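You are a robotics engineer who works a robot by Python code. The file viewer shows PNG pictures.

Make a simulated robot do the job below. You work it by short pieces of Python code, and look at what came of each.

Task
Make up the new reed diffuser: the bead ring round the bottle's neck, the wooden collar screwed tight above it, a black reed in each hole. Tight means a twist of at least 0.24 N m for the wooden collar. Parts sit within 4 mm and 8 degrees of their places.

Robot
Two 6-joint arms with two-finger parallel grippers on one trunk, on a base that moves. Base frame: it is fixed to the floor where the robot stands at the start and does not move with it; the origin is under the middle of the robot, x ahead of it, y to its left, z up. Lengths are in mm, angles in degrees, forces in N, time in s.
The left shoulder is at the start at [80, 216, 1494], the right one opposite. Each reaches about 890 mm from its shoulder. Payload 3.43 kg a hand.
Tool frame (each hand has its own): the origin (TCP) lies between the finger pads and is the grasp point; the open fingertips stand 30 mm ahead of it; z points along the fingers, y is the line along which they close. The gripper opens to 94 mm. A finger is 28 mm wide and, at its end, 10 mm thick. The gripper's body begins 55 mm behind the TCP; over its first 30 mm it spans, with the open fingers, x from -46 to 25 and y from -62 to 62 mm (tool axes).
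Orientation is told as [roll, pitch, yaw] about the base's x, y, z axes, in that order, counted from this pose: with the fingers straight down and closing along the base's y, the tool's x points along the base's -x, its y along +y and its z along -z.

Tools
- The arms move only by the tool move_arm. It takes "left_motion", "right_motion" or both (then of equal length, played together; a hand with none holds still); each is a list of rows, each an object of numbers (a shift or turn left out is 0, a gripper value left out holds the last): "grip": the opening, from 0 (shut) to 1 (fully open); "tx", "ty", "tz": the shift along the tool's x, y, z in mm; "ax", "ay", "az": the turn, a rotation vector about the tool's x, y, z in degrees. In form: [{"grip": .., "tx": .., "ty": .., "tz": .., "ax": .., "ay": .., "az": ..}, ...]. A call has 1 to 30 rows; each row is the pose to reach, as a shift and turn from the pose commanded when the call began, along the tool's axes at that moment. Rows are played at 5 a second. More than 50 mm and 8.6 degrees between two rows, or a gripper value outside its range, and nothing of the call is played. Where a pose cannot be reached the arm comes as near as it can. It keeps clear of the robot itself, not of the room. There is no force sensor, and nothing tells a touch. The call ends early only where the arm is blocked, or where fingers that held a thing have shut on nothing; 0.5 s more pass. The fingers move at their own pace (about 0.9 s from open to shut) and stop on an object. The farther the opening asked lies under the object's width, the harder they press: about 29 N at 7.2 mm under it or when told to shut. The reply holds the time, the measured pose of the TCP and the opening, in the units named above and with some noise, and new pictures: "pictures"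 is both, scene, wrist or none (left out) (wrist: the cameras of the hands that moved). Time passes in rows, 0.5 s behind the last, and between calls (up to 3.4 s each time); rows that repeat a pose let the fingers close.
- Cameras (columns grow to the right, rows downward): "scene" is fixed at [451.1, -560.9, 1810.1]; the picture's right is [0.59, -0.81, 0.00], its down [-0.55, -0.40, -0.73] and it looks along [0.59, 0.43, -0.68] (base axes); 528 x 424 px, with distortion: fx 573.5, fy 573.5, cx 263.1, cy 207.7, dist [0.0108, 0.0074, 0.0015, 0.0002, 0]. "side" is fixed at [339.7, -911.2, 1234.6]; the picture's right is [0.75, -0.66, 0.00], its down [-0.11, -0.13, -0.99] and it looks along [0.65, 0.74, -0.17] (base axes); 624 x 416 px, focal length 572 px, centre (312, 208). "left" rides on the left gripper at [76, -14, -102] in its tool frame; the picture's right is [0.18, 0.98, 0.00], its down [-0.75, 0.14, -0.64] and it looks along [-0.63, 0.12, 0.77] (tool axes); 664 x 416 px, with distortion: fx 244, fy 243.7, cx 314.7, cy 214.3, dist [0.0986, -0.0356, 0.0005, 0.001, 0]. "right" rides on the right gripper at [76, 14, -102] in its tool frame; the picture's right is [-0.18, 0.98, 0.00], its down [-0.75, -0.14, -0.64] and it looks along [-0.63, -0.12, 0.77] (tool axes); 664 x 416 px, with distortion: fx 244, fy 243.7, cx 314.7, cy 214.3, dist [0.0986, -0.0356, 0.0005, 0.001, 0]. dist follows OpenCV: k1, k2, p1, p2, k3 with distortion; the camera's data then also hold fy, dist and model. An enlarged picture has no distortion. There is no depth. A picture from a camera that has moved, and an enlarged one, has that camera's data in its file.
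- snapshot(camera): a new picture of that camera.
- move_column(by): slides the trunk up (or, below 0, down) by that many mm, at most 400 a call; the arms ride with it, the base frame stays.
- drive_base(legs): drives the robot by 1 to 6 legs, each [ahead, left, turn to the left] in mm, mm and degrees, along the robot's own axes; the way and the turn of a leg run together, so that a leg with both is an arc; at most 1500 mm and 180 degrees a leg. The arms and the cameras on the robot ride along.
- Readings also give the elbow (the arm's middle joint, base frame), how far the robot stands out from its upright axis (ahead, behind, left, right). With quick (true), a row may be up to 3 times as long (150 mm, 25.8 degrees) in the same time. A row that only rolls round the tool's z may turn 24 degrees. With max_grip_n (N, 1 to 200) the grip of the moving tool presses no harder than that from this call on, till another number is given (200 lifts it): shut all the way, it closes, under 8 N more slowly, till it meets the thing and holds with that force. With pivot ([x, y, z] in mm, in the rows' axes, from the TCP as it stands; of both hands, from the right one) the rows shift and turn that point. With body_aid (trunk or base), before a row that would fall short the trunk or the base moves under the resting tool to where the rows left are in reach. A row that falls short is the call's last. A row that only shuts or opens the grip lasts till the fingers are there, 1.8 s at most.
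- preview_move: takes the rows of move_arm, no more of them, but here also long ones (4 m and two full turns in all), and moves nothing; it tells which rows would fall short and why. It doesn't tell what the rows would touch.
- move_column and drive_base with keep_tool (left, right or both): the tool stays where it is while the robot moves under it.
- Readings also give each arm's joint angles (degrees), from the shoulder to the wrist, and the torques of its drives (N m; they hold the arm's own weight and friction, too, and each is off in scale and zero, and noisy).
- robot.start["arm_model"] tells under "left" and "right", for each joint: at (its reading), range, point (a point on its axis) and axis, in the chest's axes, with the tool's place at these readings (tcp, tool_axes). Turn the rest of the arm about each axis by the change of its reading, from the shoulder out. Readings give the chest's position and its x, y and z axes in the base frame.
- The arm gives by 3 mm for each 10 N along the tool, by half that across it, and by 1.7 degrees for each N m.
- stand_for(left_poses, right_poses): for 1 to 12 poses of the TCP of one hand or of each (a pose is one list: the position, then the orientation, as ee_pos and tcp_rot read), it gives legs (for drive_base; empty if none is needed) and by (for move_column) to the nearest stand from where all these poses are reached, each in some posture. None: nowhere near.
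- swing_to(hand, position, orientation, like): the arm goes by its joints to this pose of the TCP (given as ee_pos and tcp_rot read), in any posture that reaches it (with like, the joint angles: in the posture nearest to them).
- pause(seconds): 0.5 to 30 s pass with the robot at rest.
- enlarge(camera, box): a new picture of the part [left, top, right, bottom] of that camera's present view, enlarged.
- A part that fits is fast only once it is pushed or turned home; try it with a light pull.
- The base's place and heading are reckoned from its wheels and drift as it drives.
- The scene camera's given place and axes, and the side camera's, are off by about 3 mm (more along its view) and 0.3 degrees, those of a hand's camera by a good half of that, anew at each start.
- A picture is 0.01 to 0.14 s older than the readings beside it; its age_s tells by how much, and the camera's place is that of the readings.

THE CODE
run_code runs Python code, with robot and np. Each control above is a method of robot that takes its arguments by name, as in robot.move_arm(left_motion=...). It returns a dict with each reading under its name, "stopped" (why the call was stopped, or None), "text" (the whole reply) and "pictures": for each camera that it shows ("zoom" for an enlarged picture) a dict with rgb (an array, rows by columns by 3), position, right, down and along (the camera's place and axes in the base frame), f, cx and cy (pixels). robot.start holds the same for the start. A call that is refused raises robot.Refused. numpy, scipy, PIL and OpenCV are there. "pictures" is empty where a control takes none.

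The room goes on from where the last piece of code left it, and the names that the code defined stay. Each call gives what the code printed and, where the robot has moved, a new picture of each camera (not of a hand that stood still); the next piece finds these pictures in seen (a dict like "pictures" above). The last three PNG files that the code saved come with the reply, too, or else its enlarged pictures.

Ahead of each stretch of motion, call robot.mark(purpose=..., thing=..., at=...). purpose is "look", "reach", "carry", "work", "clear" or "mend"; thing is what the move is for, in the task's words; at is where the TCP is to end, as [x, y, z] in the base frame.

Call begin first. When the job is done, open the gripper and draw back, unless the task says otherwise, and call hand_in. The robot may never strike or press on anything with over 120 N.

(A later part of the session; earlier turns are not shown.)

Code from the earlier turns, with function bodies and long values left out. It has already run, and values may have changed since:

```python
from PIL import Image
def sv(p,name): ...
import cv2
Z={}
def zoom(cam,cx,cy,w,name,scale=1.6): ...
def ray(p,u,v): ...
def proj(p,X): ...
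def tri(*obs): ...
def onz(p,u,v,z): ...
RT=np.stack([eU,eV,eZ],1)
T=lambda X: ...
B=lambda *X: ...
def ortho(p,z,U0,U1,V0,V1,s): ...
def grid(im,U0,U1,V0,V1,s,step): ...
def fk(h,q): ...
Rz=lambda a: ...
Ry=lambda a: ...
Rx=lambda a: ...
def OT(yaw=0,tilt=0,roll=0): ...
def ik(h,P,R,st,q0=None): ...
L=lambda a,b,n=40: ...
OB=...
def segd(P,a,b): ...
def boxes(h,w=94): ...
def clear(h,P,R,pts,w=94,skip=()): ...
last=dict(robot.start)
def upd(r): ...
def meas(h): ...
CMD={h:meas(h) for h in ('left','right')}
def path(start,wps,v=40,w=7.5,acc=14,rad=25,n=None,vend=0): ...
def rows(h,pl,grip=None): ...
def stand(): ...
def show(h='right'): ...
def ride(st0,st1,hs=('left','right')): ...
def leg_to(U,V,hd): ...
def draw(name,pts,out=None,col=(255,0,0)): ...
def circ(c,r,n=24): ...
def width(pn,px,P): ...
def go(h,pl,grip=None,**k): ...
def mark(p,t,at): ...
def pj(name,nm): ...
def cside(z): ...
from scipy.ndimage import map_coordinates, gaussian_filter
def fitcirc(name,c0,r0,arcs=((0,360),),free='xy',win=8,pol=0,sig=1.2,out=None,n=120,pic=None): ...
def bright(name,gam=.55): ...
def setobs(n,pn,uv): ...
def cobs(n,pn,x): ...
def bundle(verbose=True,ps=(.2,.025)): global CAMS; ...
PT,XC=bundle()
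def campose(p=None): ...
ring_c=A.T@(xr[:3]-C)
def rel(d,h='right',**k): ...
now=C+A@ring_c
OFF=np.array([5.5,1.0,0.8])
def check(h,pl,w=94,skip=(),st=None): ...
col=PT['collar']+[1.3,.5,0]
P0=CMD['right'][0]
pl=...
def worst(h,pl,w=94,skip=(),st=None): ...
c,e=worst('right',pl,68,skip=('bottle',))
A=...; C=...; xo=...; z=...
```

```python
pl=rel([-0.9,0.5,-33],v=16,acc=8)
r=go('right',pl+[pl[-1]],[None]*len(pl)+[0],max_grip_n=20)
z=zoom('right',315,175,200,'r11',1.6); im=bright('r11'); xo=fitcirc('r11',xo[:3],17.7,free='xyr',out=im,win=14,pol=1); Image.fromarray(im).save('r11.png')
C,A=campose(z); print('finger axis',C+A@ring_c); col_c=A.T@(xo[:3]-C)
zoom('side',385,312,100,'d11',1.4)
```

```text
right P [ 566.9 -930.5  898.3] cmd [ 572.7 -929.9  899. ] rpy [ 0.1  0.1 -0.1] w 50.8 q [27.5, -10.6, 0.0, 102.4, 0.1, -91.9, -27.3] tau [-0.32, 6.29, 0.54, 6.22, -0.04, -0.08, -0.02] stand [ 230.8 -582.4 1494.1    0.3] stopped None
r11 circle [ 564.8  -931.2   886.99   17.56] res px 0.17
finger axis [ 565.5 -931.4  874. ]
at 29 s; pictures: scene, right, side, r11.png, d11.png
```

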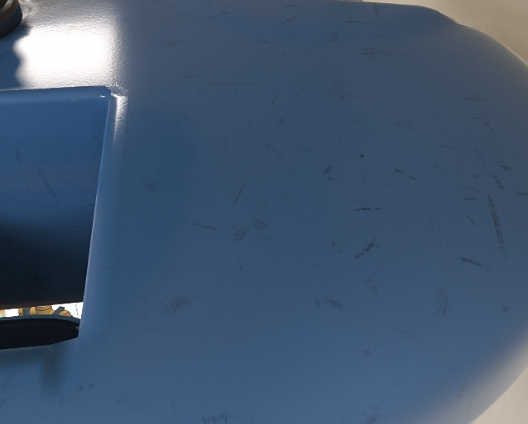

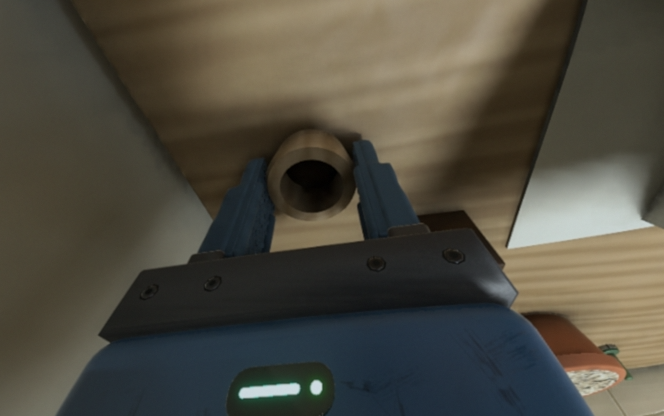

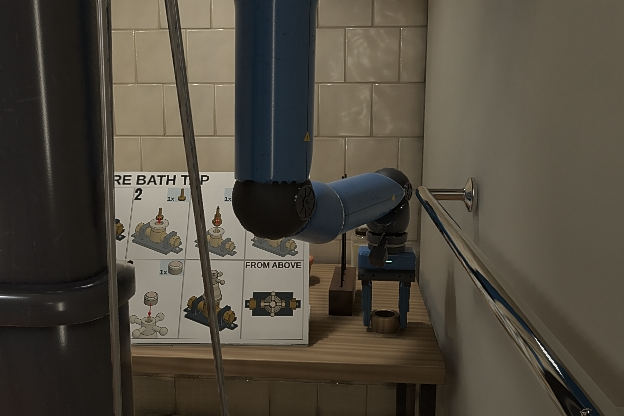

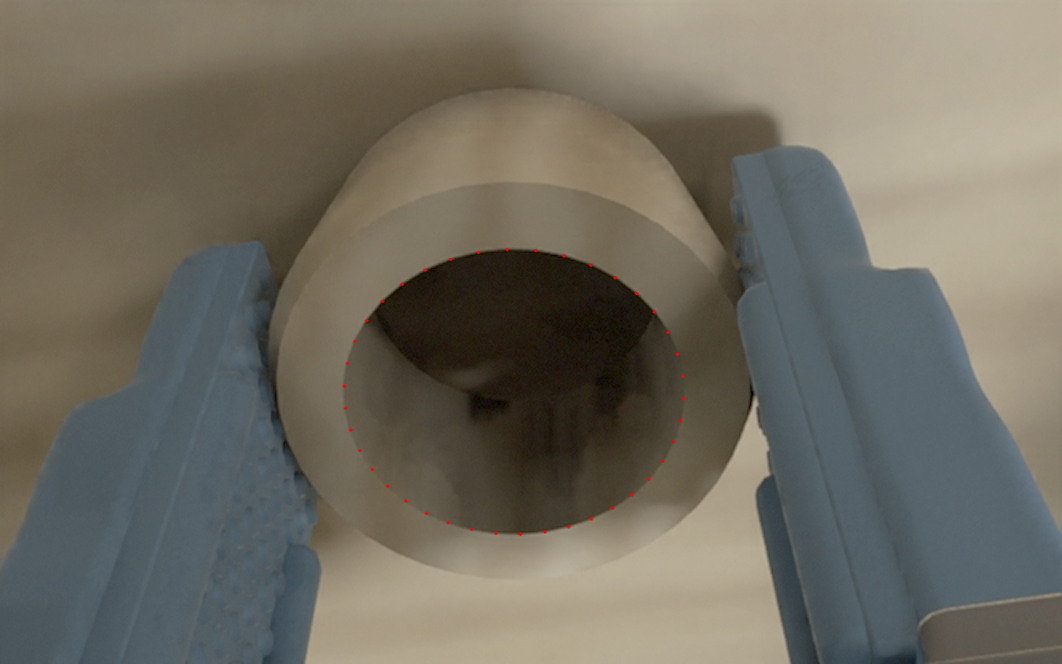

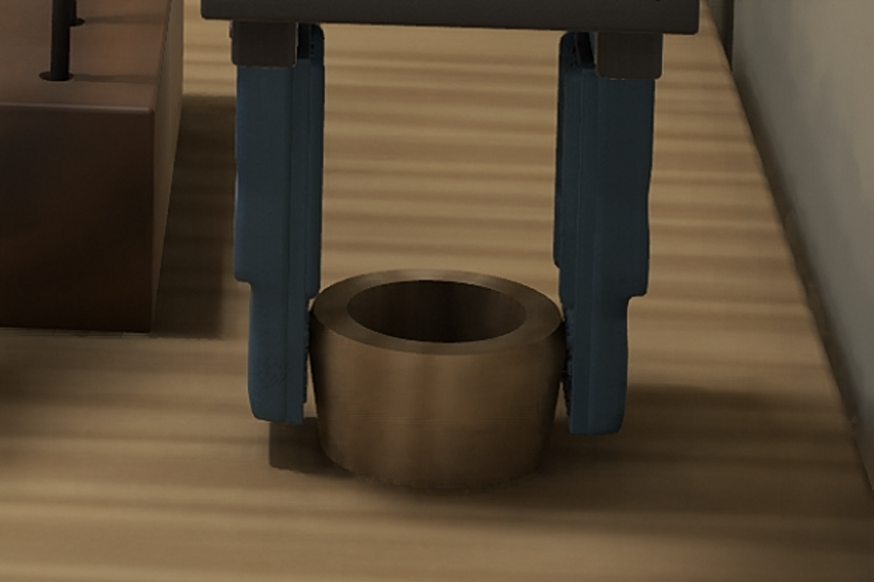

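```python
def clear(h,P,R,pts,w=94,skip=()):
    out={}; P=np.array(P,float)
    caps={'upper':(pts[1],pts[3],53),'fore':(pts[4],pts[5],41),'elb':(pts[3],pts[4],50),'wrist':(pts[5],P-R[:,2]*115,38)}
    for n,(O,r) in OB.items():
        if n in skip: continue
        for c,(a,b,rr) in caps.items(): out[n+'/'+c]=segd(O,a,b).min()-r-rr
        Lc=(O-P)@R
        for c,(lo,hi) in boxes(h,w).items(): out[n+'/'+c]=np.linalg.norm(np.maximum(0,np.maximum(np.array(lo)-Lc,Lc-np.array(hi))),axis=1).min()-r
    for c,(a,b,rr) in caps.items():
        out['wallR/'+c]=min(a[1],b[1])-rr+1030; out['wallB/'+c]=1000-max(a[0],b[0])-rr
    for c,(lo,hi) in boxes(h,w).items():
        C=np.array([[x,y,z] for x in (lo[0],hi[0]) for y in (lo[1],hi[1]) for z in (lo[2],hi[2])])@R.T+P
        out['wallR/'+c]=C[:,1].min()+1030; out['wallB/'+c]=1000-C[:,0].max()
    return [(k,int(v)) for k,v in sorted(out.items(),key=lambda x:x[1])[:3]]
OFF=np.array([6,1.3,0.8]); P0=CMD['right'][0]; CAP=np.array([899.4,-897.1,991.7])
top=np.array([CAP[0]+.5,CAP[1],1041])+OFF
pl=path(CMD['right'],[(P0+[0,0,60],OT(0)),([640,-934,1005],OT(8)),([760,-932,1040],OT(25)),([850,-908,1056],OT(50)),(top+[-15,1,14],OT(80)),(top,OT(120))],rad=25,v=45,w=8.4)
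c,e=worst('right',pl,52,skip=('bottle',)); print(robot.preview_move(right_motion=rows('right',pl))['text'])
if c>=18 and e<1:
    mark('carry','wooden collar',[CAP[0],CAP[1],1008])
    r=go('right',pl)
    z=zoom('right',315,160,200,'r12',1.6); C,A=campose(z); now=C+A@col_c; print(now)
    im=bright('r12'); xo=fitcirc('r12',now,17.6,free='xyr',out=im,win=10)
    for u,v in proj(z,np.vstack([circ(CAP,17.1),circ(CAP-[0,0,27],23.5)])@RT.T): cv2.circle(im,(int(u),int(v)),1,(0,255,0),-1)
    Image.fromarray(im).save('r12.png')
    zoom('side',366,215,90,'d12',1.6)
else: check('right',pl,52,skip=('bottle',))
```

```text
rows 21 worst ('reeds/body', 11) ik 0.0 qmin [   9.9  -10.8    0.    50.8   -0.  -111.7 -129.6] qmax [ 28.   43.7   0.  111.9  -0.  -93.  -27.4]
every row is in reach
[ 566.7 -931.2  905.7] [ 28.  -10.7   0.  103.7  -0.  -93.  -27.7] 0.0 [('reeds/body', 36), ('wallR/body', 46), ('rail/fore', 55)]
[ 566.7 -931.2  926.3] [ 28.  -10.8   0.  107.5  -0.  -96.6 -27.7] 0.0 [('reeds/body', 36), ('wallR/body', 46), ('rail/fore', 53)]
[ 572.6 -931.6  956.9] [  27.5   -9.7    0.   111.9   -0.  -102.2  -27.4] 0.0 [('reeds/body', 31), ('wallR/body', 46), ('rail/fore', 55)]
[ 603.8 -933.5  983.5] [  25.2   -4.6    0.   111.8   -0.  -107.2  -29.4] 0.0 [('reeds/body', 18), ('wallR/body', 42), ('reeds/f1', 44)]
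[ 641.  -935.  1005.2] [  22.9    1.5    0.   109.1   -0.  -110.6  -31.6] 0.0 [('reeds/body', 22), ('reeds/f1', 35), ('reeds/wrist', 38)]
[ 682.3 -934.5 1018.3] [  20.6    7.9    0.   103.8   -0.  -111.7  -35.1] 0.0 [('reeds/body', 19), ('reeds/f1', 36), ('wallR/body', 38)]
[ 724.1 -933.8 1030.5] [  18.6   14.3    0.    97.4   -0.  -111.7  -39. ] 0.0 [('reeds/body', 19), ('reeds/f1', 36), ('wallR/body', 38)]
[ 761.8 -930.8 1040.4] [  16.8   20.2    0.    90.7   -0.  -110.9  -43.8] 0.0 [('reeds/body', 11), ('reeds/f1', 32), ('wallR/cam', 40)]
[ 791.6 -923.3 1045.9] [  15.    24.6    0.    84.9   -0.  -109.4  -50.1] 0.0 [('reeds/body', 16), ('reeds/f1', 29), ('wallR/cam', 36)]
[ 820.8 -915.5 1051.1] [  13.3   29.1    0.    78.4   -0.  -107.5  -56.6] 0.0 [('reeds/body', 28), ('wallR/cam', 33), ('reeds/elb', 36)]
[ 845.2 -908.8 1054.9] [  12.1   33.1    0.    72.3   -0.  -105.4  -63.5] 0.0 [('wallR/cam', 31), ('reeds/body', 42), ('reeds/elb', 44)]
[ 857.4 -905.  1055.1] [  11.4   35.2    0.    68.8   -0.  -104.   -70.9] 0.0 [('wallR/cam', 28), ('reeds/elb', 50), ('reeds/body', 50)]
[ 868.4 -901.4 1055.1] [  10.9   37.1    0.    65.3   -0.  -102.4  -78.5] 0.0 [('wallR/cam', 26), ('reeds/elb', 56), ('reeds/body', 59)]
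[ 879.5 -897.9 1055. ] [  10.3   39.2    0.    61.6   -0.  -100.8  -86.1] 0.0 [('wallR/cam', 27), ('wallB/body', 58), ('reeds/elb', 62)]
[ 886.4 -896.2 1053.5] [ 10.   40.6   0.   58.8  -0.  -99.4 -93.9] 0.0 [('wallR/cam', 28), ('wallB/body', 57), ('reeds/elb', 65)]
[ 889.5 -896.4 1050.7] [  10.    41.2    0.    57.1   -0.   -98.4 -102. ] 0.0 [('wallR/cam', 27), ('wallB/body', 57), ('reeds/elb', 66)]
[ 892.6 -896.6 1047.9] [  10.    41.9    0.    55.4   -0.   -97.3 -110.1] 0.0 [('wallR/cam', 22), ('wallB/body', 51), ('wallB/f2', 65)]
[ 895.6 -896.8 1045. ] [  10.    42.6    0.    53.6   -0.   -96.2 -118.1] 0.0 [('wallR/cam', 20), ('wallB/body', 47), ('wallB/cam', 59)]
[ 897.9 -897.  1042.8] [   9.9   43.2    0.    52.1   -0.   -95.3 -124.4] 0.0 [('wallR/cam', 20), ('wallB/body', 44), ('wallB/cam', 47)]
[ 899.4 -897.1 1041.5] [   9.9   43.6    0.    51.2   -0.   -94.7 -128.2] 0.0 [('wallR/cam', 21), ('wallB/cam', 39), ('wallB/body', 43)]
[ 899.9 -897.1 1041. ] [   9.9   43.7    0.    50.8   -0.   -94.5 -129.6] 0.0 [('wallR/cam', 21), ('wallB/cam', 37), ('wallB/body', 42)]
at 29 s; pictures: scene, side
```

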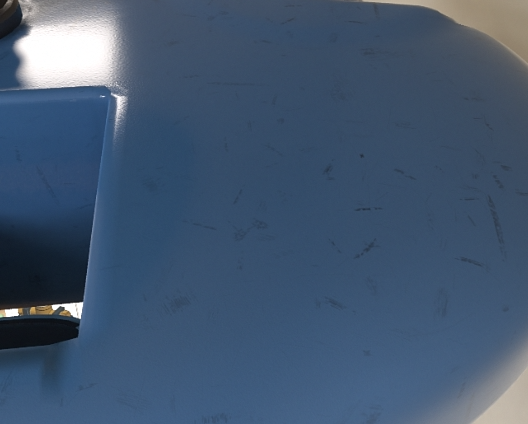

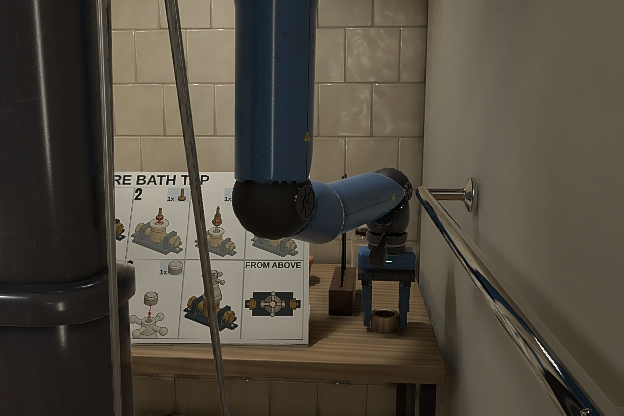

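```python
pl=path(CMD['right'],[(P0+[0,-4,60],OT(0)),([635,-940,1003],OT(4)),([790,-939,1045],OT(18)),([855,-910,1056],OT(48)),(top+[-15,1,14],OT(80)),(top,OT(120))],rad=25,v=45,w=8.4)
c,e=worst('right',pl,52,skip=('bottle',))
if c>=18 and e<1:
    mark('carry','wooden collar',[CAP[0],CAP[1],1008])
    r=go('right',pl)
    z=zoom('right',315,160,200,'r12',1.6); C,A=campose(z); now=C+A@col_c; print(now)
    im=bright('r12'); xo=fitcirc('r12',now,17.6,free='xyr',out=im,win=10)
    for u,v in proj(z,np.vstack([circ(CAP,17.1),circ(CAP-[0,0,27],23.5)])@RT.T): cv2.circle(im,(int(u),int(v)),1,(0,255,0),-1)
    Image.fromarray(im).save('r12.png')
    zoom('side',366,215,90,'d12',1.6)
else: check('right',pl,52,skip=('bottle',))
```

```text
rows 22 worst ('wallR/cam', 20) ik 0.0 qmin [   9.9  -10.7    0.    50.8   -0.  -111.3 -129.6] qmax [ 28.3  43.7   0.  111.9  -0.  -93.  -27.7]
right P [ 898.7 -897.4 1040.5] cmd [ 905.9 -895.8 1041.8] rpy [  0.1   0.1 120. ] w 50.9 q [9.5, 43.8, 0.0, 50.8, -0.1, -94.6, -129.5] tau [-0.25, 23.21, 0.42, 6.12, -0.07, -0.06, 0.0] stand [ 231.1 -582.4 1494.1    0.3] stopped None
[ 902.1 -896.8 1030.2]
r12 circle [ 902.27 -897.18 1030.25   17.54] res px 0.27
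at 34 s; pictures: scene, right, side, r12.png, d12.png
```

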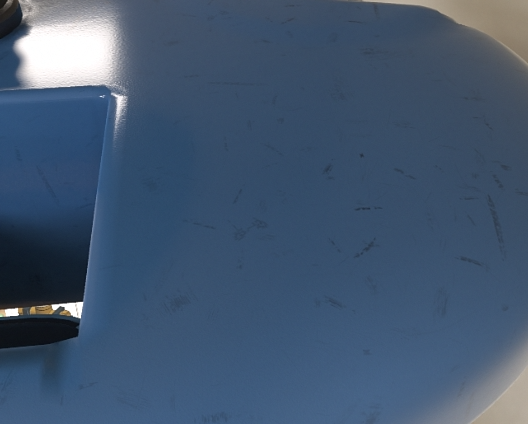

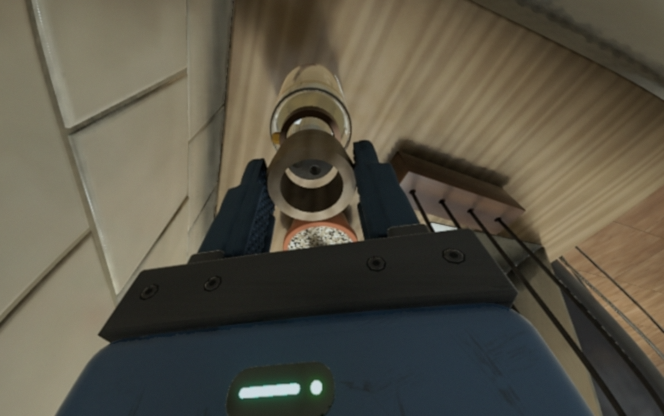

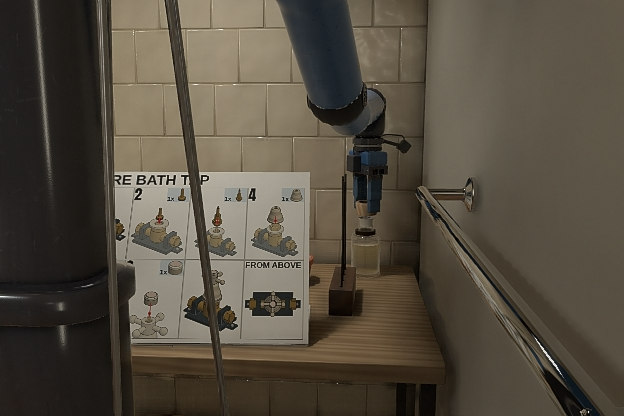

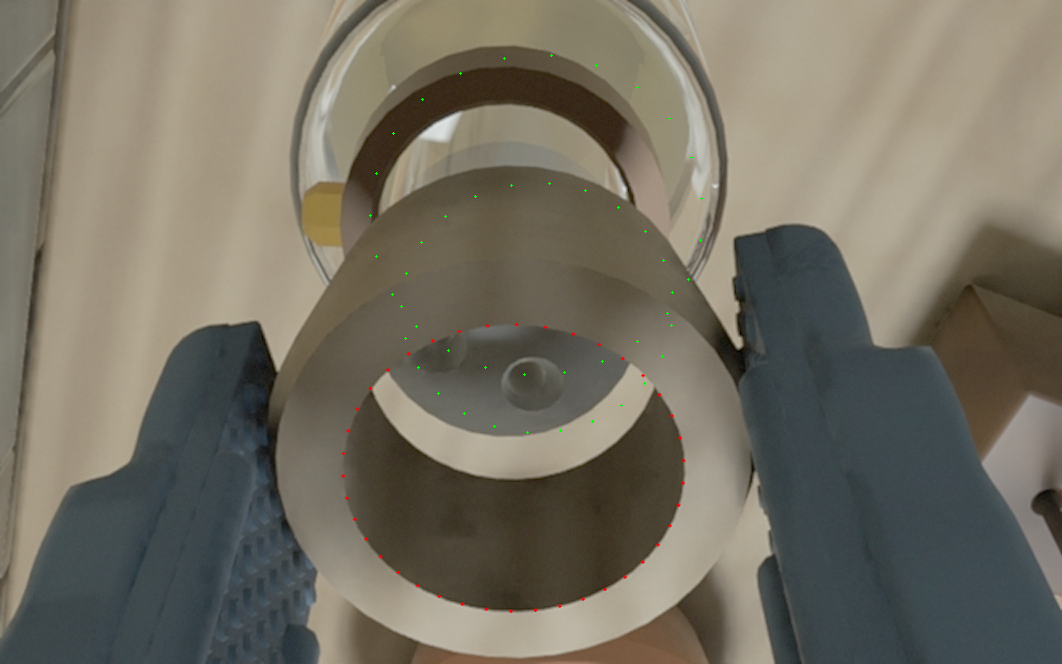

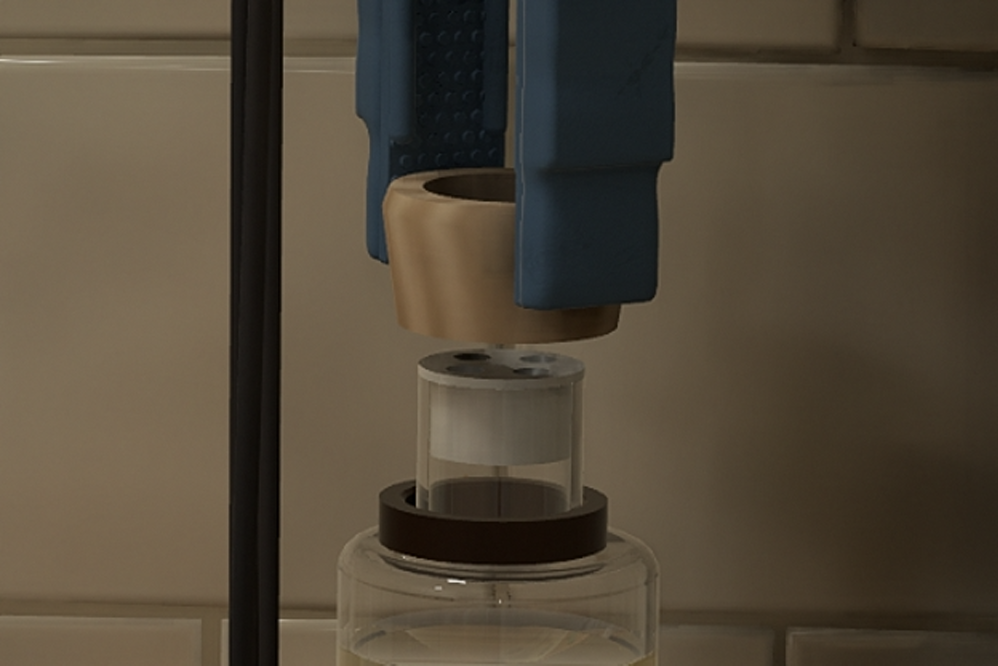

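```python
im=bright('r12')
xc=fitcirc('r12',CAP+[2.8,1,0],17.05,arcs=((65,170),),free='xy',out=im,win=10,pol=1)
xb=fitcirc('r12',xo[:3]-[0,0,28],17.55,arcs=((60,175),),free='xy',out=im,win=14,pol=-1)
xb2=fitcirc('r12',xo[:3]-[0,0,28],17.55,arcs=((60,175),),free='xyr',win=14,pol=-1)
xb3=fitcirc('r12',xo[:3]-[0,0,28],22.5,arcs=((250,350),),free='xy',out=im,win=14)
Image.fromarray(im).save('r12.png')
print('cap-collar top',xc[:3]-xo[:3])
# mount error e (tool plane, at yaw 0): seen = true + Rz(yaw) e
e_m=np.linalg.solve((Rz(120)-np.eye(3))[:2,:2],xc[:2]-CAP[:2]); print('mount',e_m,'true cap',CAP[:2]-e_m)
```

```text
r12 circle [ 903.01 -895.21  991.7    17.05] res px 0.22
r12 circle [ 902.31 -895.97 1002.25   17.55] res px 0.38
r12 circle [ 902.54 -896.42 1002.25   17.99] res px 0.11
r12 circle [ 902.37 -896.71 1002.25   22.5 ] res px 0.18
cap-collar top [  0.7   2.  -38.5]
mount [-1.3 -2. ] true cap [ 900.7 -895.1]
at 34 s; pictures: r12.png
```

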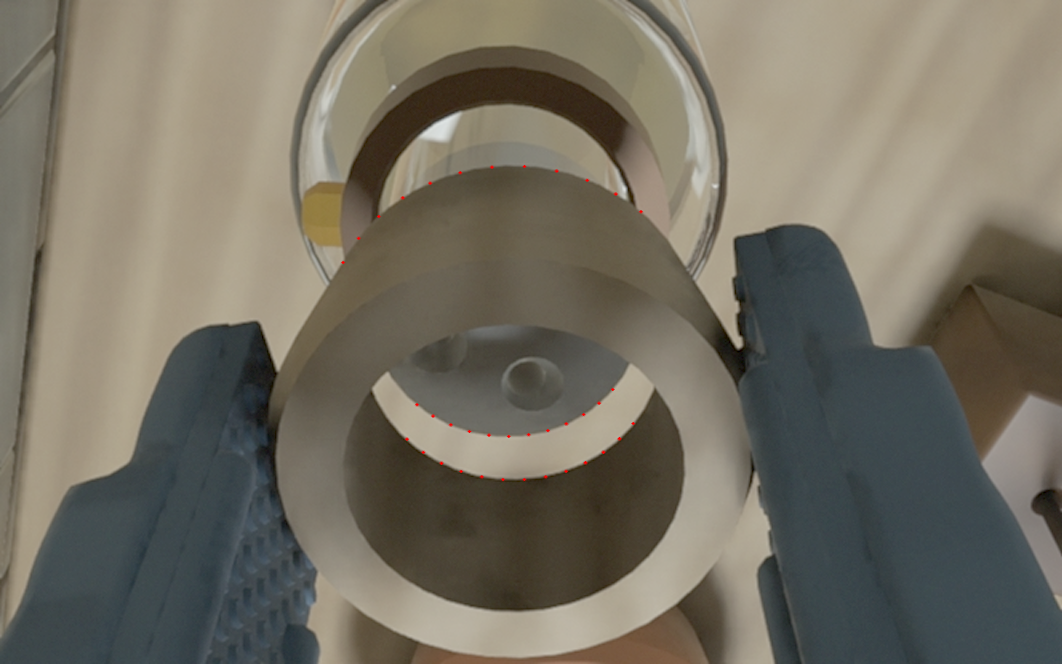

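```python
r=go('right',rel([0.6,1.2,-8.8],v=8,acc=5))
z=zoom('right',315,160,200,'r13',1.4); C,A=campose(z); now=C+A@col_c; print(now)
im=bright('r13'); xo=fitcirc('r13',now,17.55,free='xy',out=im,win=8)
xc=fitcirc('r13',xc[:3],17.05,arcs=((70,165),),free='xy',out=im,win=3,pol=1)
xb3=fitcirc('r13',xo[:3]-[0,0,28],22.5,arcs=((250,350),),free='xy',out=im,win=8)
Image.fromarray(im).save('r13.png'); print(xc[:3]-xb3[:3])
zoom('side',366,222,72,'d13',1.3)
```

```text
right P [ 900.7 -896.2 1032.6] cmd [ 906.5 -894.6 1033. ] rpy [  0.1   0.  119.9] w 50.9 q [9.4, 44.0, 0.0, 49.0, -0.1, -93.0, -129.3] tau [-0.45, 22.92, 0.55, 6.67, -0.06, -0.02, 0.0] stand [ 231.  -582.4 1494.1    0.3] stopped None
[ 901.6 -895.1 1022.7]
r13 circle [ 901.77 -895.42 1022.71   17.55] res px 0.24
r13 circle [ 903.39 -894.99  991.7    17.05] res px 0.04
r13 circle [ 901.85 -894.94  994.71   22.5 ] res px 0.23
[ 1.5 -0.1 -3. ]
at 35 s; pictures: scene, right, side, r13.png, d13.png
```

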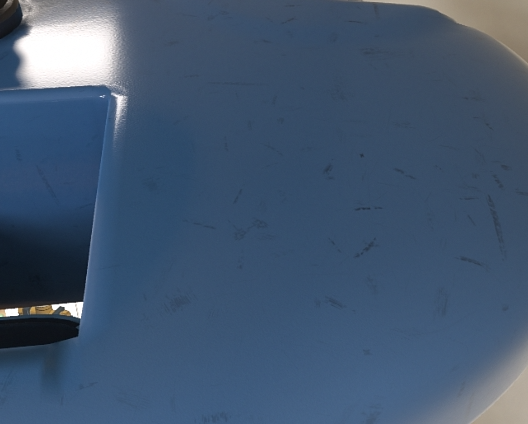

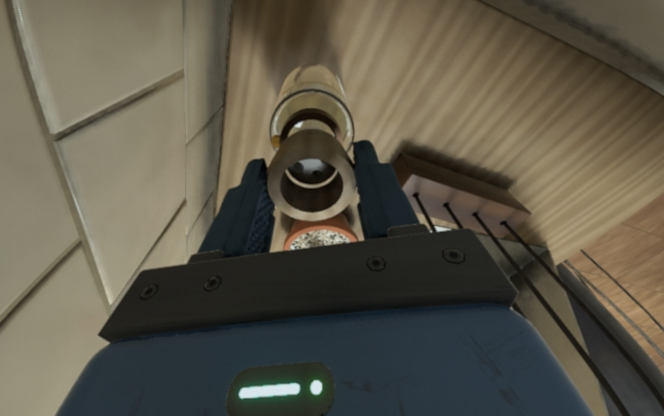

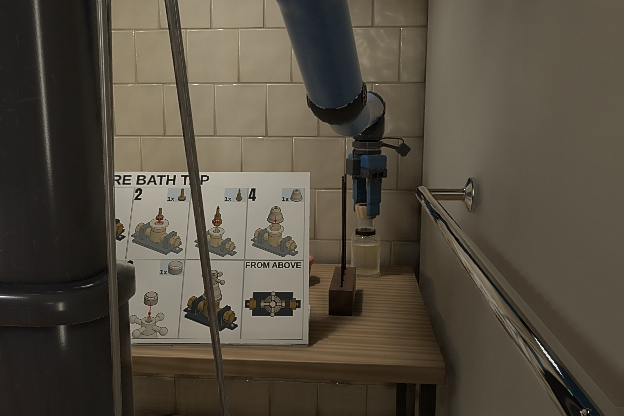

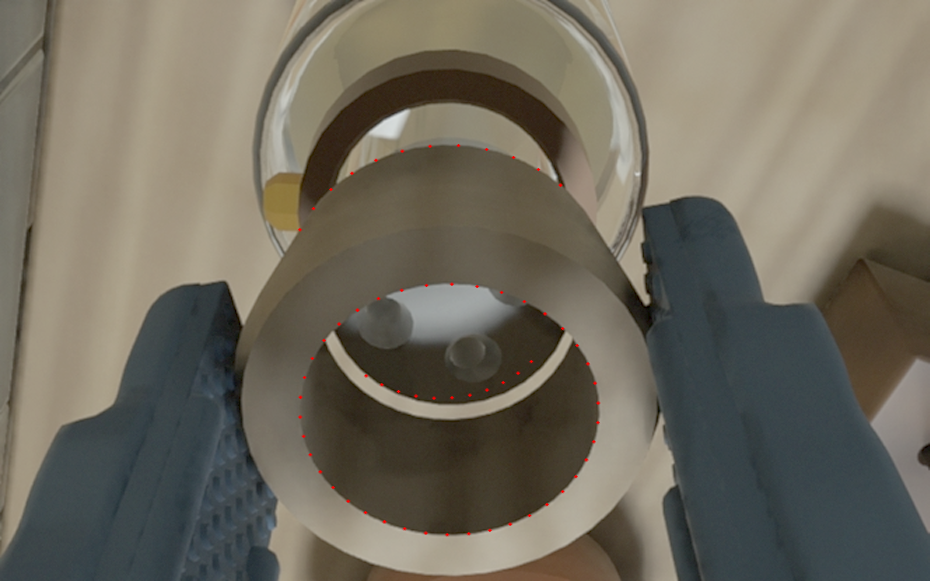

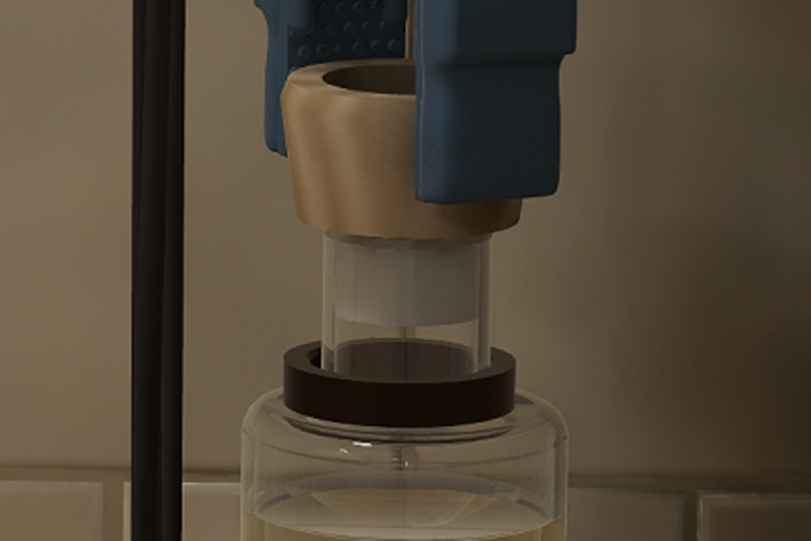

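```python
im=bright('r13'); xc=fitcirc('r13',[902,-895,991.7],17.05,arcs=((60,178),),free='xy',out=im,win=10,pol=1)
xb=fitcirc('r13',xo[:3]-[0,0,28],18,arcs=((60,178),),free='xy',out=im,win=8,pol=-1); print(xc[:3]-xb[:3])
Image.fromarray(im).save('r13.png')
def sidez(pn,u,v,U):
    o,d=ray(cside(Z[pn]),u,v); o=T(o); d=T(d); return o+d*(U-o[0])/d[0]
print('collar bottom',sidez('d13',408,240,898.2-22.5),sidez('d12',508,343,898.2-22.5),'cap',sidez('d12',501,378,898.2-17.05),'ring top',sidez('d13',399,385,898.2-23.5),'ring bot',sidez('d13',399,426,898.2-23.5))
```

```text
r13 circle [ 901.72 -894.49  991.7    17.05] res px 0.23
r13 circle [ 901.95 -894.62  994.71   18.  ] res px 0.07
[-0.2  0.1 -3. ]
collar bottom [ 875.7 -897.6  992.8] [ 875.7 -898.7 1000.5] cap [ 881.2 -897.4  992.3] ring top [ 874.7 -896.3  963.7] ring bot [ 874.7 -896.4  955.4]
at 35 s; pictures: r13.png
```

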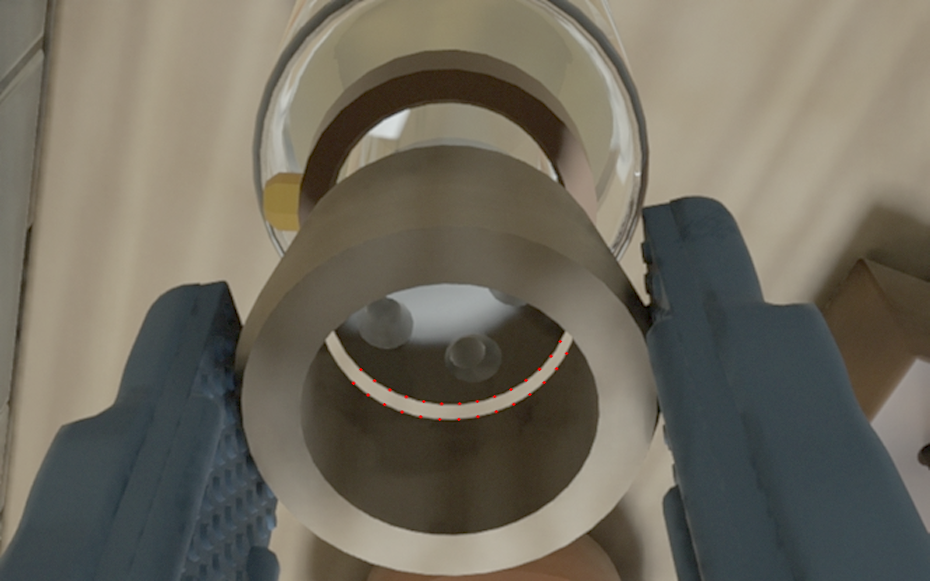

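```python
def track(ref,box,new,mx=30,my=200):
    x0,y0,x1,y1=box; g=lambda a: cv2.cvtColor(a,cv2.COLOR_RGB2GRAY).astype(np.float32)
    t=g(Z[ref]['rgb'])[y0:y1,x0:x1]; im=g(Z[new]['rgb']); X0=max(0,x0-mx);Y0=max(0,y0-my)
    m=cv2.matchTemplate(im[Y0:y1+my,X0:x1+mx],t,cv2.TM_CCOEFF_NORMED); j,i=np.unravel_index(m.argmax(),m.shape)
    return X0+i-x0,Y0+j-y0,round(float(m.max()),2)
s=width('d13',1,CAP-[25,0,0]); z0=CMD['right'][0][2]
for k,step in enumerate((8,7,6,4,3)):
    r=go('right',rel([0,0,-step],v=4,acc=3))
    zoom('side',366,222,72,'d14',1.3); dx,dy,m=track('d13',(425,40,575,110),'d14'); dx2,dy2,m2=track('d13',(275,60,410,125),'d14')
    lag=z0-CMD['right'][0][2]-dy*s/.985; print('cmd',z0-CMD['right'][0][2],'finger',round(dy*s/.985,1),round(dx*s,1),m,'collar',round(dy2*s/.97,1),m2,'lag',round(lag,1))
    if lag>1.3 or m<.7 or r['stopped'] or dy-dy2>8: break
zoom('right',315,175,200,'r14',1.4)
```

```text
right P [ 902.  -896.  1024.4] cmd [ 906.5 -894.6 1025. ] rpy [  0.1   0.1 119.9] w 50.9 q [9.5, 44.3, 0.0, 46.9, -0.1, -91.2, -129.3] tau [-0.12, 22.85, 0.28, 6.58, -0.05, -0.04, -0.07] stand [ 231.  -582.3 1494.1    0.3] stopped None
cmd 8.0 finger 9.3 0.0 1.0 collar 9.4 0.98 lag -1.3
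right P [ 901.  -895.9 1018.1] cmd [ 906.5 -894.6 1018. ] rpy [  0.1   0.  119.9] w 50.9 q [9.5, 44.7, 0.0, 44.8, -0.1, -89.6, -129.3] tau [-0.25, 23.57, 0.5, 6.42, -0.06, 0.14, 0.0] stand [ 230.9 -582.4 1494.1    0.3] stopped None
cmd 15.0 finger 16.4 0.2 1.0 collar 16.4 0.98 lag -1.4
right P [ 901.  -895.8 1010.7] cmd [ 906.5 -894.6 1012. ] rpy [  0.1   0.  119.9] w 50.9 q [9.5, 44.6, 0.0, 43.9, -0.1, -88.6, -129.3] tau [-0.17, 23.47, 0.4, 6.14, -0.03, 0.01, -0.01] stand [ 231.  -582.3 1494.1    0.3] stopped None
cmd 21.0 finger 22.7 -0.2 0.99 collar 22.6 0.97 lag -1.7
right P [ 900.4 -896.4 1009.8] cmd [ 906.5 -894.6 1008. ] rpy [  0.3   0.2 119.8] w 50.9 q [9.4, 44.9, 0.0, 43.0, -0.3, -88.1, -129.2] tau [-0.4, 19.33, 0.58, 5.11, -0.02, -0.06, 0.0] stand [ 230.5 -581.9 1494.2    0.3] stopped None
cmd 25.0 finger 23.5 -0.4 0.99 collar 23.4 0.98 lag 1.5
at 39 s; pictures: scene, right, side, d14.png, r14.png
```

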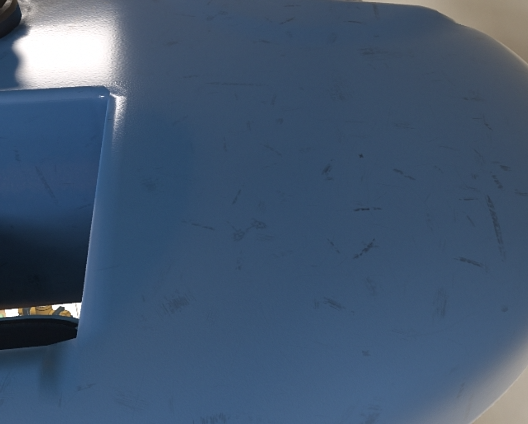

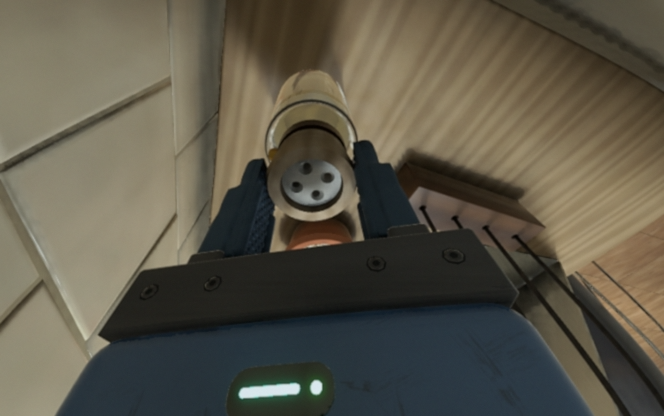

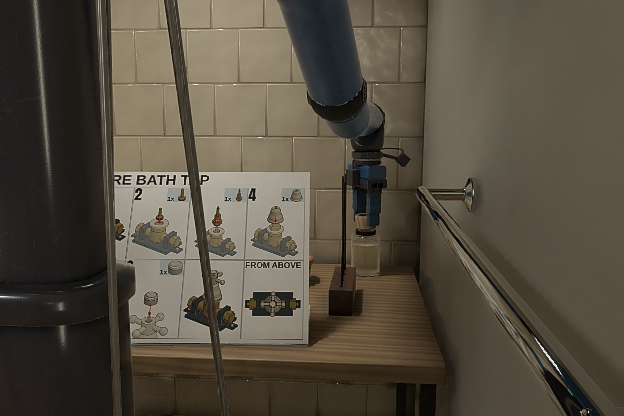

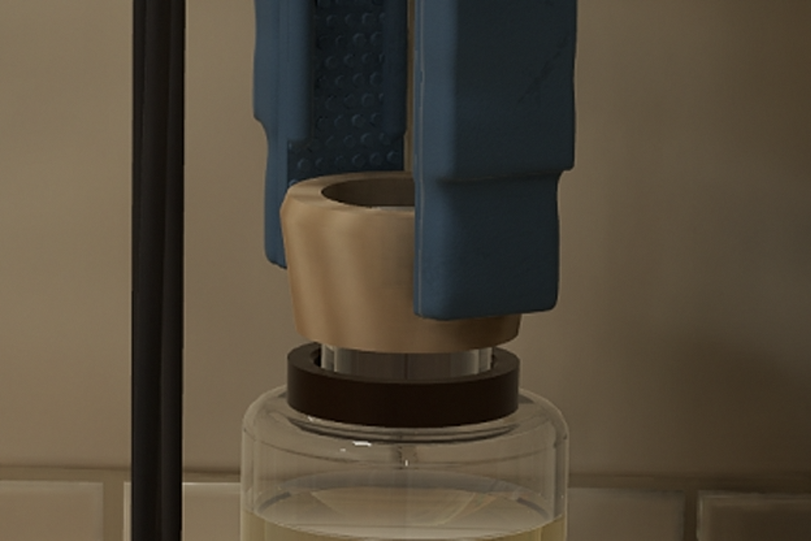

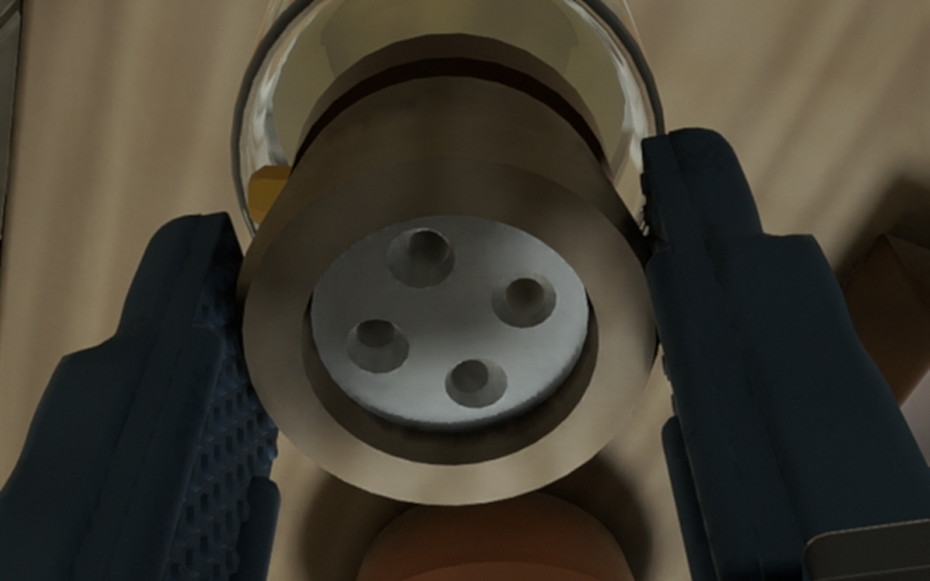

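```python
def holeang(name,zc=991.7):
    z=Z[name]; C,A=campose(z); c=C+A@col_c; c[2]=zc
    g=gaussian_filter(np.log(z['rgb'].mean(2)+8.),1); tot=0
    a=np.radians(np.arange(0,360,2))
    for rr in np.arange(6,13.1,1):
        uv=proj(z,(c+rr*np.stack([np.cos(a),np.sin(a),0*a],1))@RT.T); tot+=(-map_coordinates(g,[uv[:,1],uv[:,0]],order=1)*np.exp(4j*a)).sum()
    return round(np.degrees(np.angle(tot))/4%90,1)
YAW=120
def turn(to,dz=0,step=20,grip=None,**k):
    global YAW
    n=int(np.ceil(abs(to-YAW)/step)); w=np.ones(n)
    if n>=3: w=np.r_[.5,np.ones(n-1),.5]
    s=np.cumsum(w)/w.sum(); P=CMD['right'][0]
    pl=[(P+[0,0,dz*t],OT(YAW+(to-YAW)*t)) for t in s]; r=go('right',pl,grip,**k); YAW=to; return r
def look(tag):
    zoom('right',315,175,200,'r'+tag,1.2); zoom('side',366,222,72,'d'+tag,1.3); print('holes at',holeang('r'+tag))
print('holes at',holeang('r14'))
mark('work','wooden collar',[900.7,-895.5,1004])
r=turn(60); look('15')
```

```text
holes at 34.9
right P [ 901.2 -895.4 1008.3] cmd [ 906.5 -894.6 1008. ] rpy [ 0.1 -0.1 60.1] w 50.9 q [9.5, 45.0, 0.0, 42.7, 0.1, -87.8, -69.6] tau [-0.37, 20.38, 0.36, 5.0, 0.06, -0.09, 0.06] stand [ 230.5 -582.2 1494.1    0.3] stopped None
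holes at 36.8
at 40 s; pictures: scene, right, side, r15.png, d15.png
```

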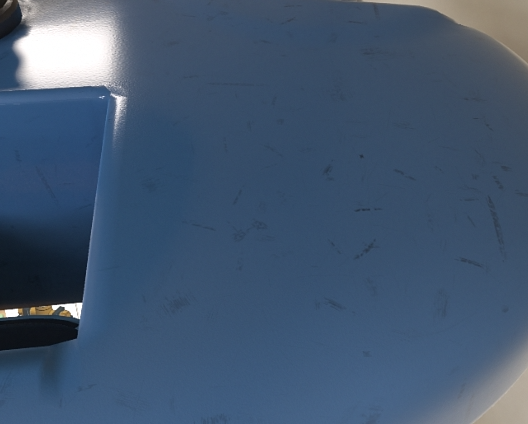

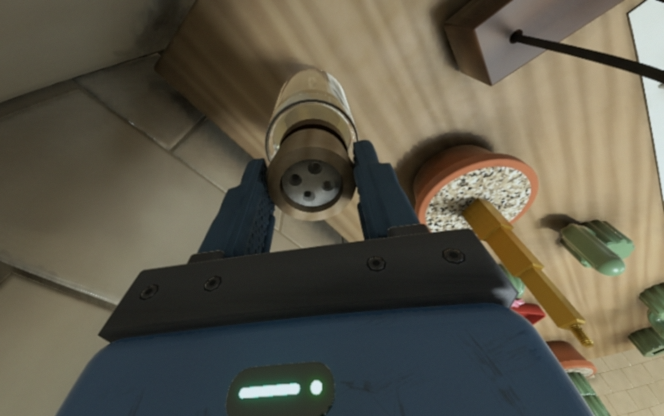

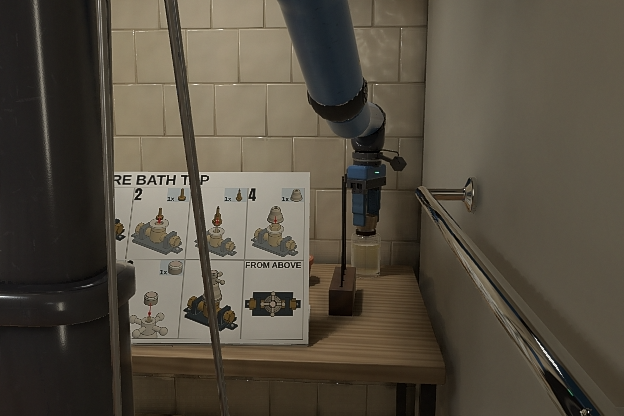

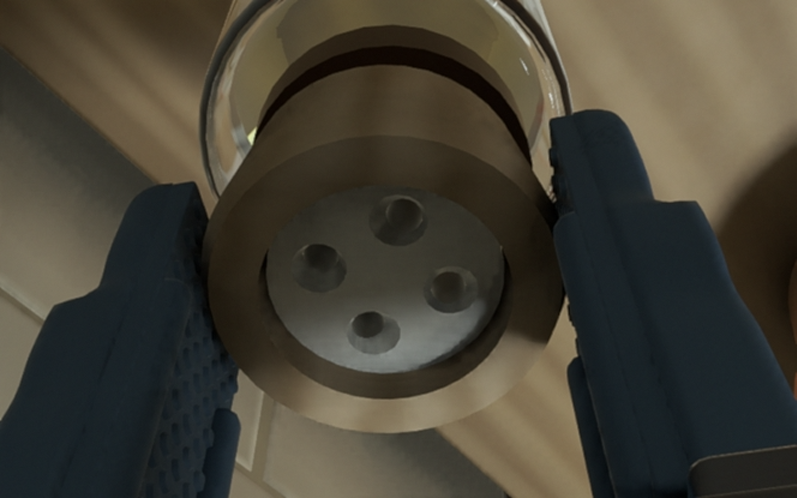

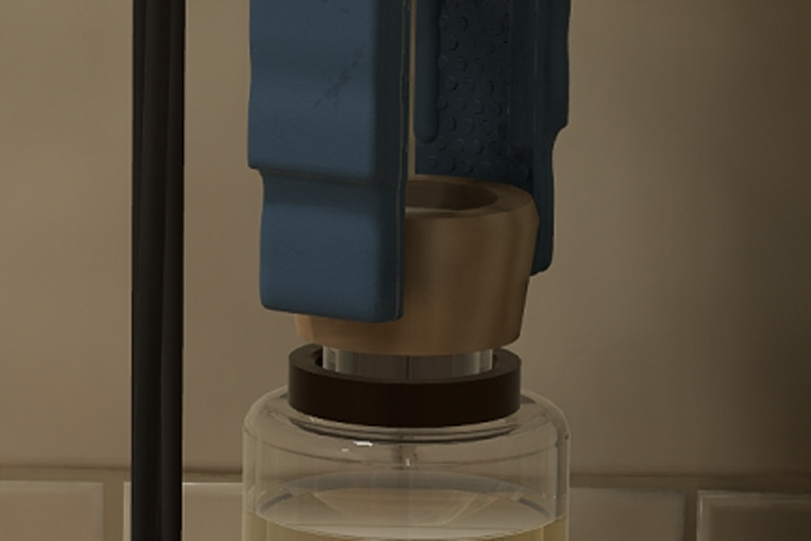

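```python
print('bottle shift',track('d13',(235,435,575,540),'d14',10,10),track('d13',(235,435,575,540),'d15',10,10),'edges',track('d13',(232,410,275,465),'d15',10,10),track('d13',(540,410,580,465),'d15',10,10),'wall',track('d13',(20,450,120,520),'d15',10,10))
worst('right',[(CMD['right'][0],OT(a)) for a in range(60,-126,-15)],70,skip=('bottle',))
r=turn(-120,dz=-0.6); look('16')
```

```text
bottle shift (np.int64(0), np.int64(0), 0.97) (np.int64(2), np.int64(0), 0.97) edges (np.int64(2), np.int64(0), 0.96) (np.int64(2), np.int64(-1), 0.93) wall (np.int64(0), np.int64(0), 0.99)
rows 13 worst ('wallB/cam', 12) ik 0.0 qmin [  9.8  44.8   0.   42.5  -0.  -87.4 -69.5] qmax [  9.8  44.9   0.   42.6  -0.  -87.4 110.5]
right P [ 900.3 -895.9 1006.7] cmd [ 906.5 -894.6 1007.4] rpy [   0.3    0.3 -120.3] w 50.9 q [9.4, 44.5, 0.0, 43.4, 0.1, -87.6, 110.9] tau [-1.22, 20.83, 0.18, 5.47, 0.16, -0.03, 0.04] stand [ 230.2 -582.5 1494.1    0.3] stopped None
holes at 25.9
at 42 s; pictures: scene, right, side, r16.png, d16.png
```

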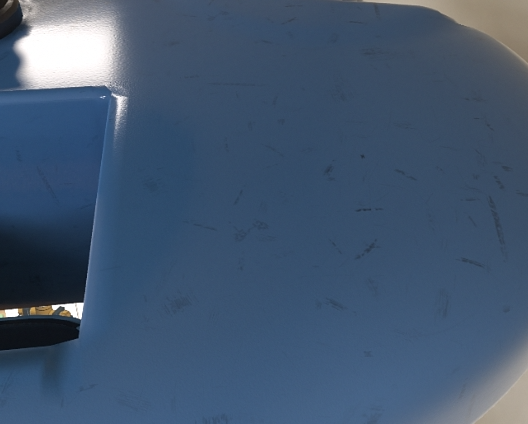

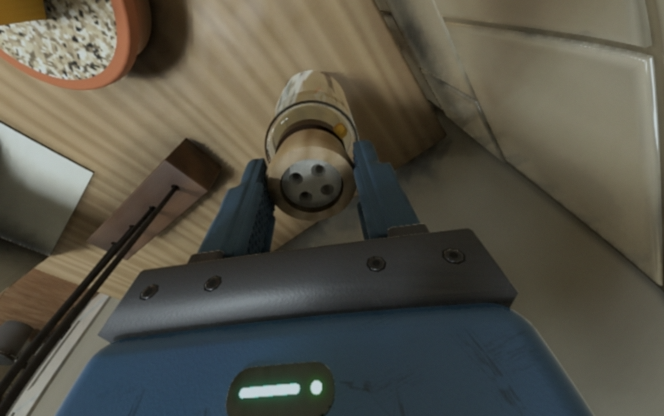

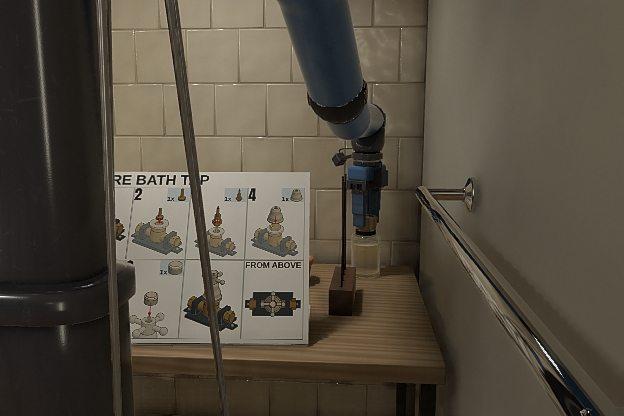

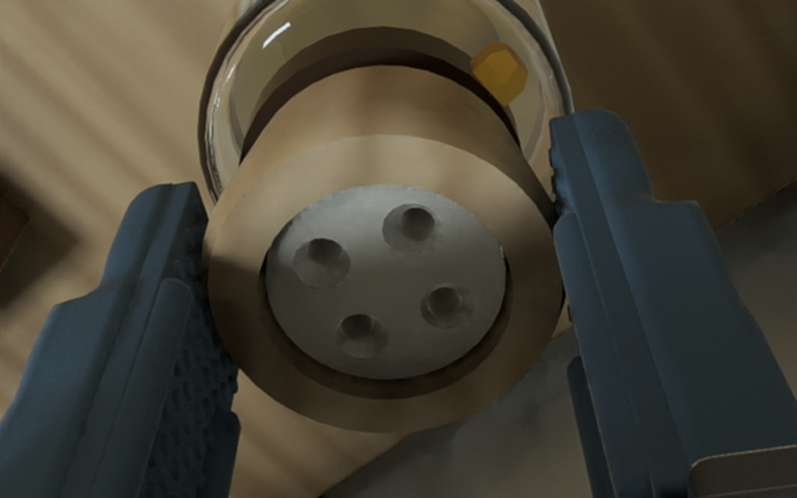

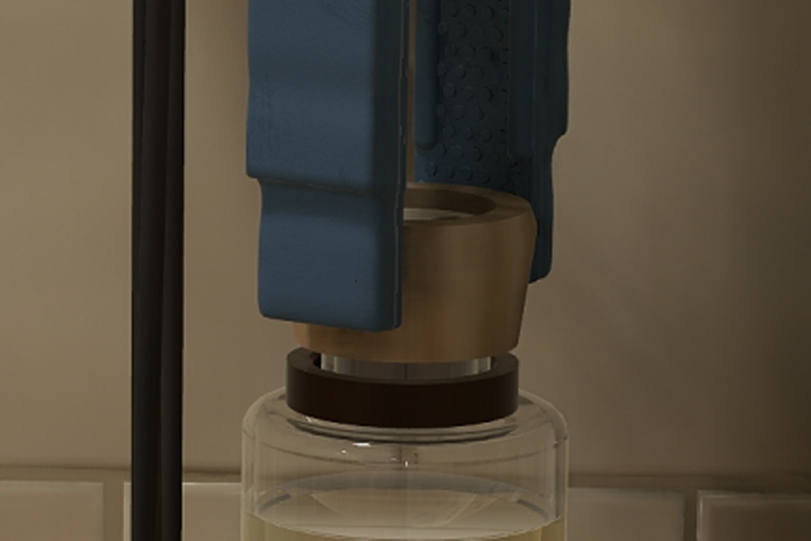

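```python
def gap(pn):
    g=gaussian_filter(Z[pn]['rgb'][:,398:418].astype(float).mean(1),[.7,0]); return g
def regrip(up,to=125,F=24,shift=(0,0)):
    P,R=CMD['right']; go('right',[(P+[shift[0],shift[1],up],R)]*2,[None,68],max_grip_n=200)
    turn(to,step=23.5)
    r=go('right',[CMD['right']],[0],max_grip_n=F)
regrip(1.8,shift=(0,-.5)); look('17')
```

```text
right P [ 900.5 -895.7 1008.4] cmd [ 906.5 -895.1 1009.2] rpy [  -0.1   -0.1 -120.4] w 67.9 q [9.5, 44.8, 0.0, 43.0, 0.0, -88.0, 111.0] tau [-0.12, 23.54, 0.46, 5.95, 0.03, -0.02, -0.05] stand [ 230.6 -582.2 1494.1    0.3] stopped None
right P [ 900.6 -895.9 1008.3] cmd [ 906.5 -895.1 1009.2] rpy [  0.1  -0.1 124.8] w 67.9 q [9.5, 44.8, 0.0, 43.1, 0.1, -88.1, -134.2] tau [-0.39, 23.61, 0.54, 6.32, -0.11, -0.1, -0.06] stand [ 230.9 -582.4 1494.1    0.3] stopped None
right P [ 901.5 -895.9 1008.9] cmd [ 906.5 -895.1 1009.2] rpy [  0.   -0.2 124.9] w 50.6 q [9.5, 44.9, 0.0, 42.9, 0.1, -88.0, -134.3] tau [-0.22, 22.49, 0.53, 6.32, 0.11, 0.04, -0.08] stand [ 230.6 -582.4 1494.1    0.3] stopped None
holes at 23.3
at 47 s; pictures: scene, right, side, r17.png, d17.png
```

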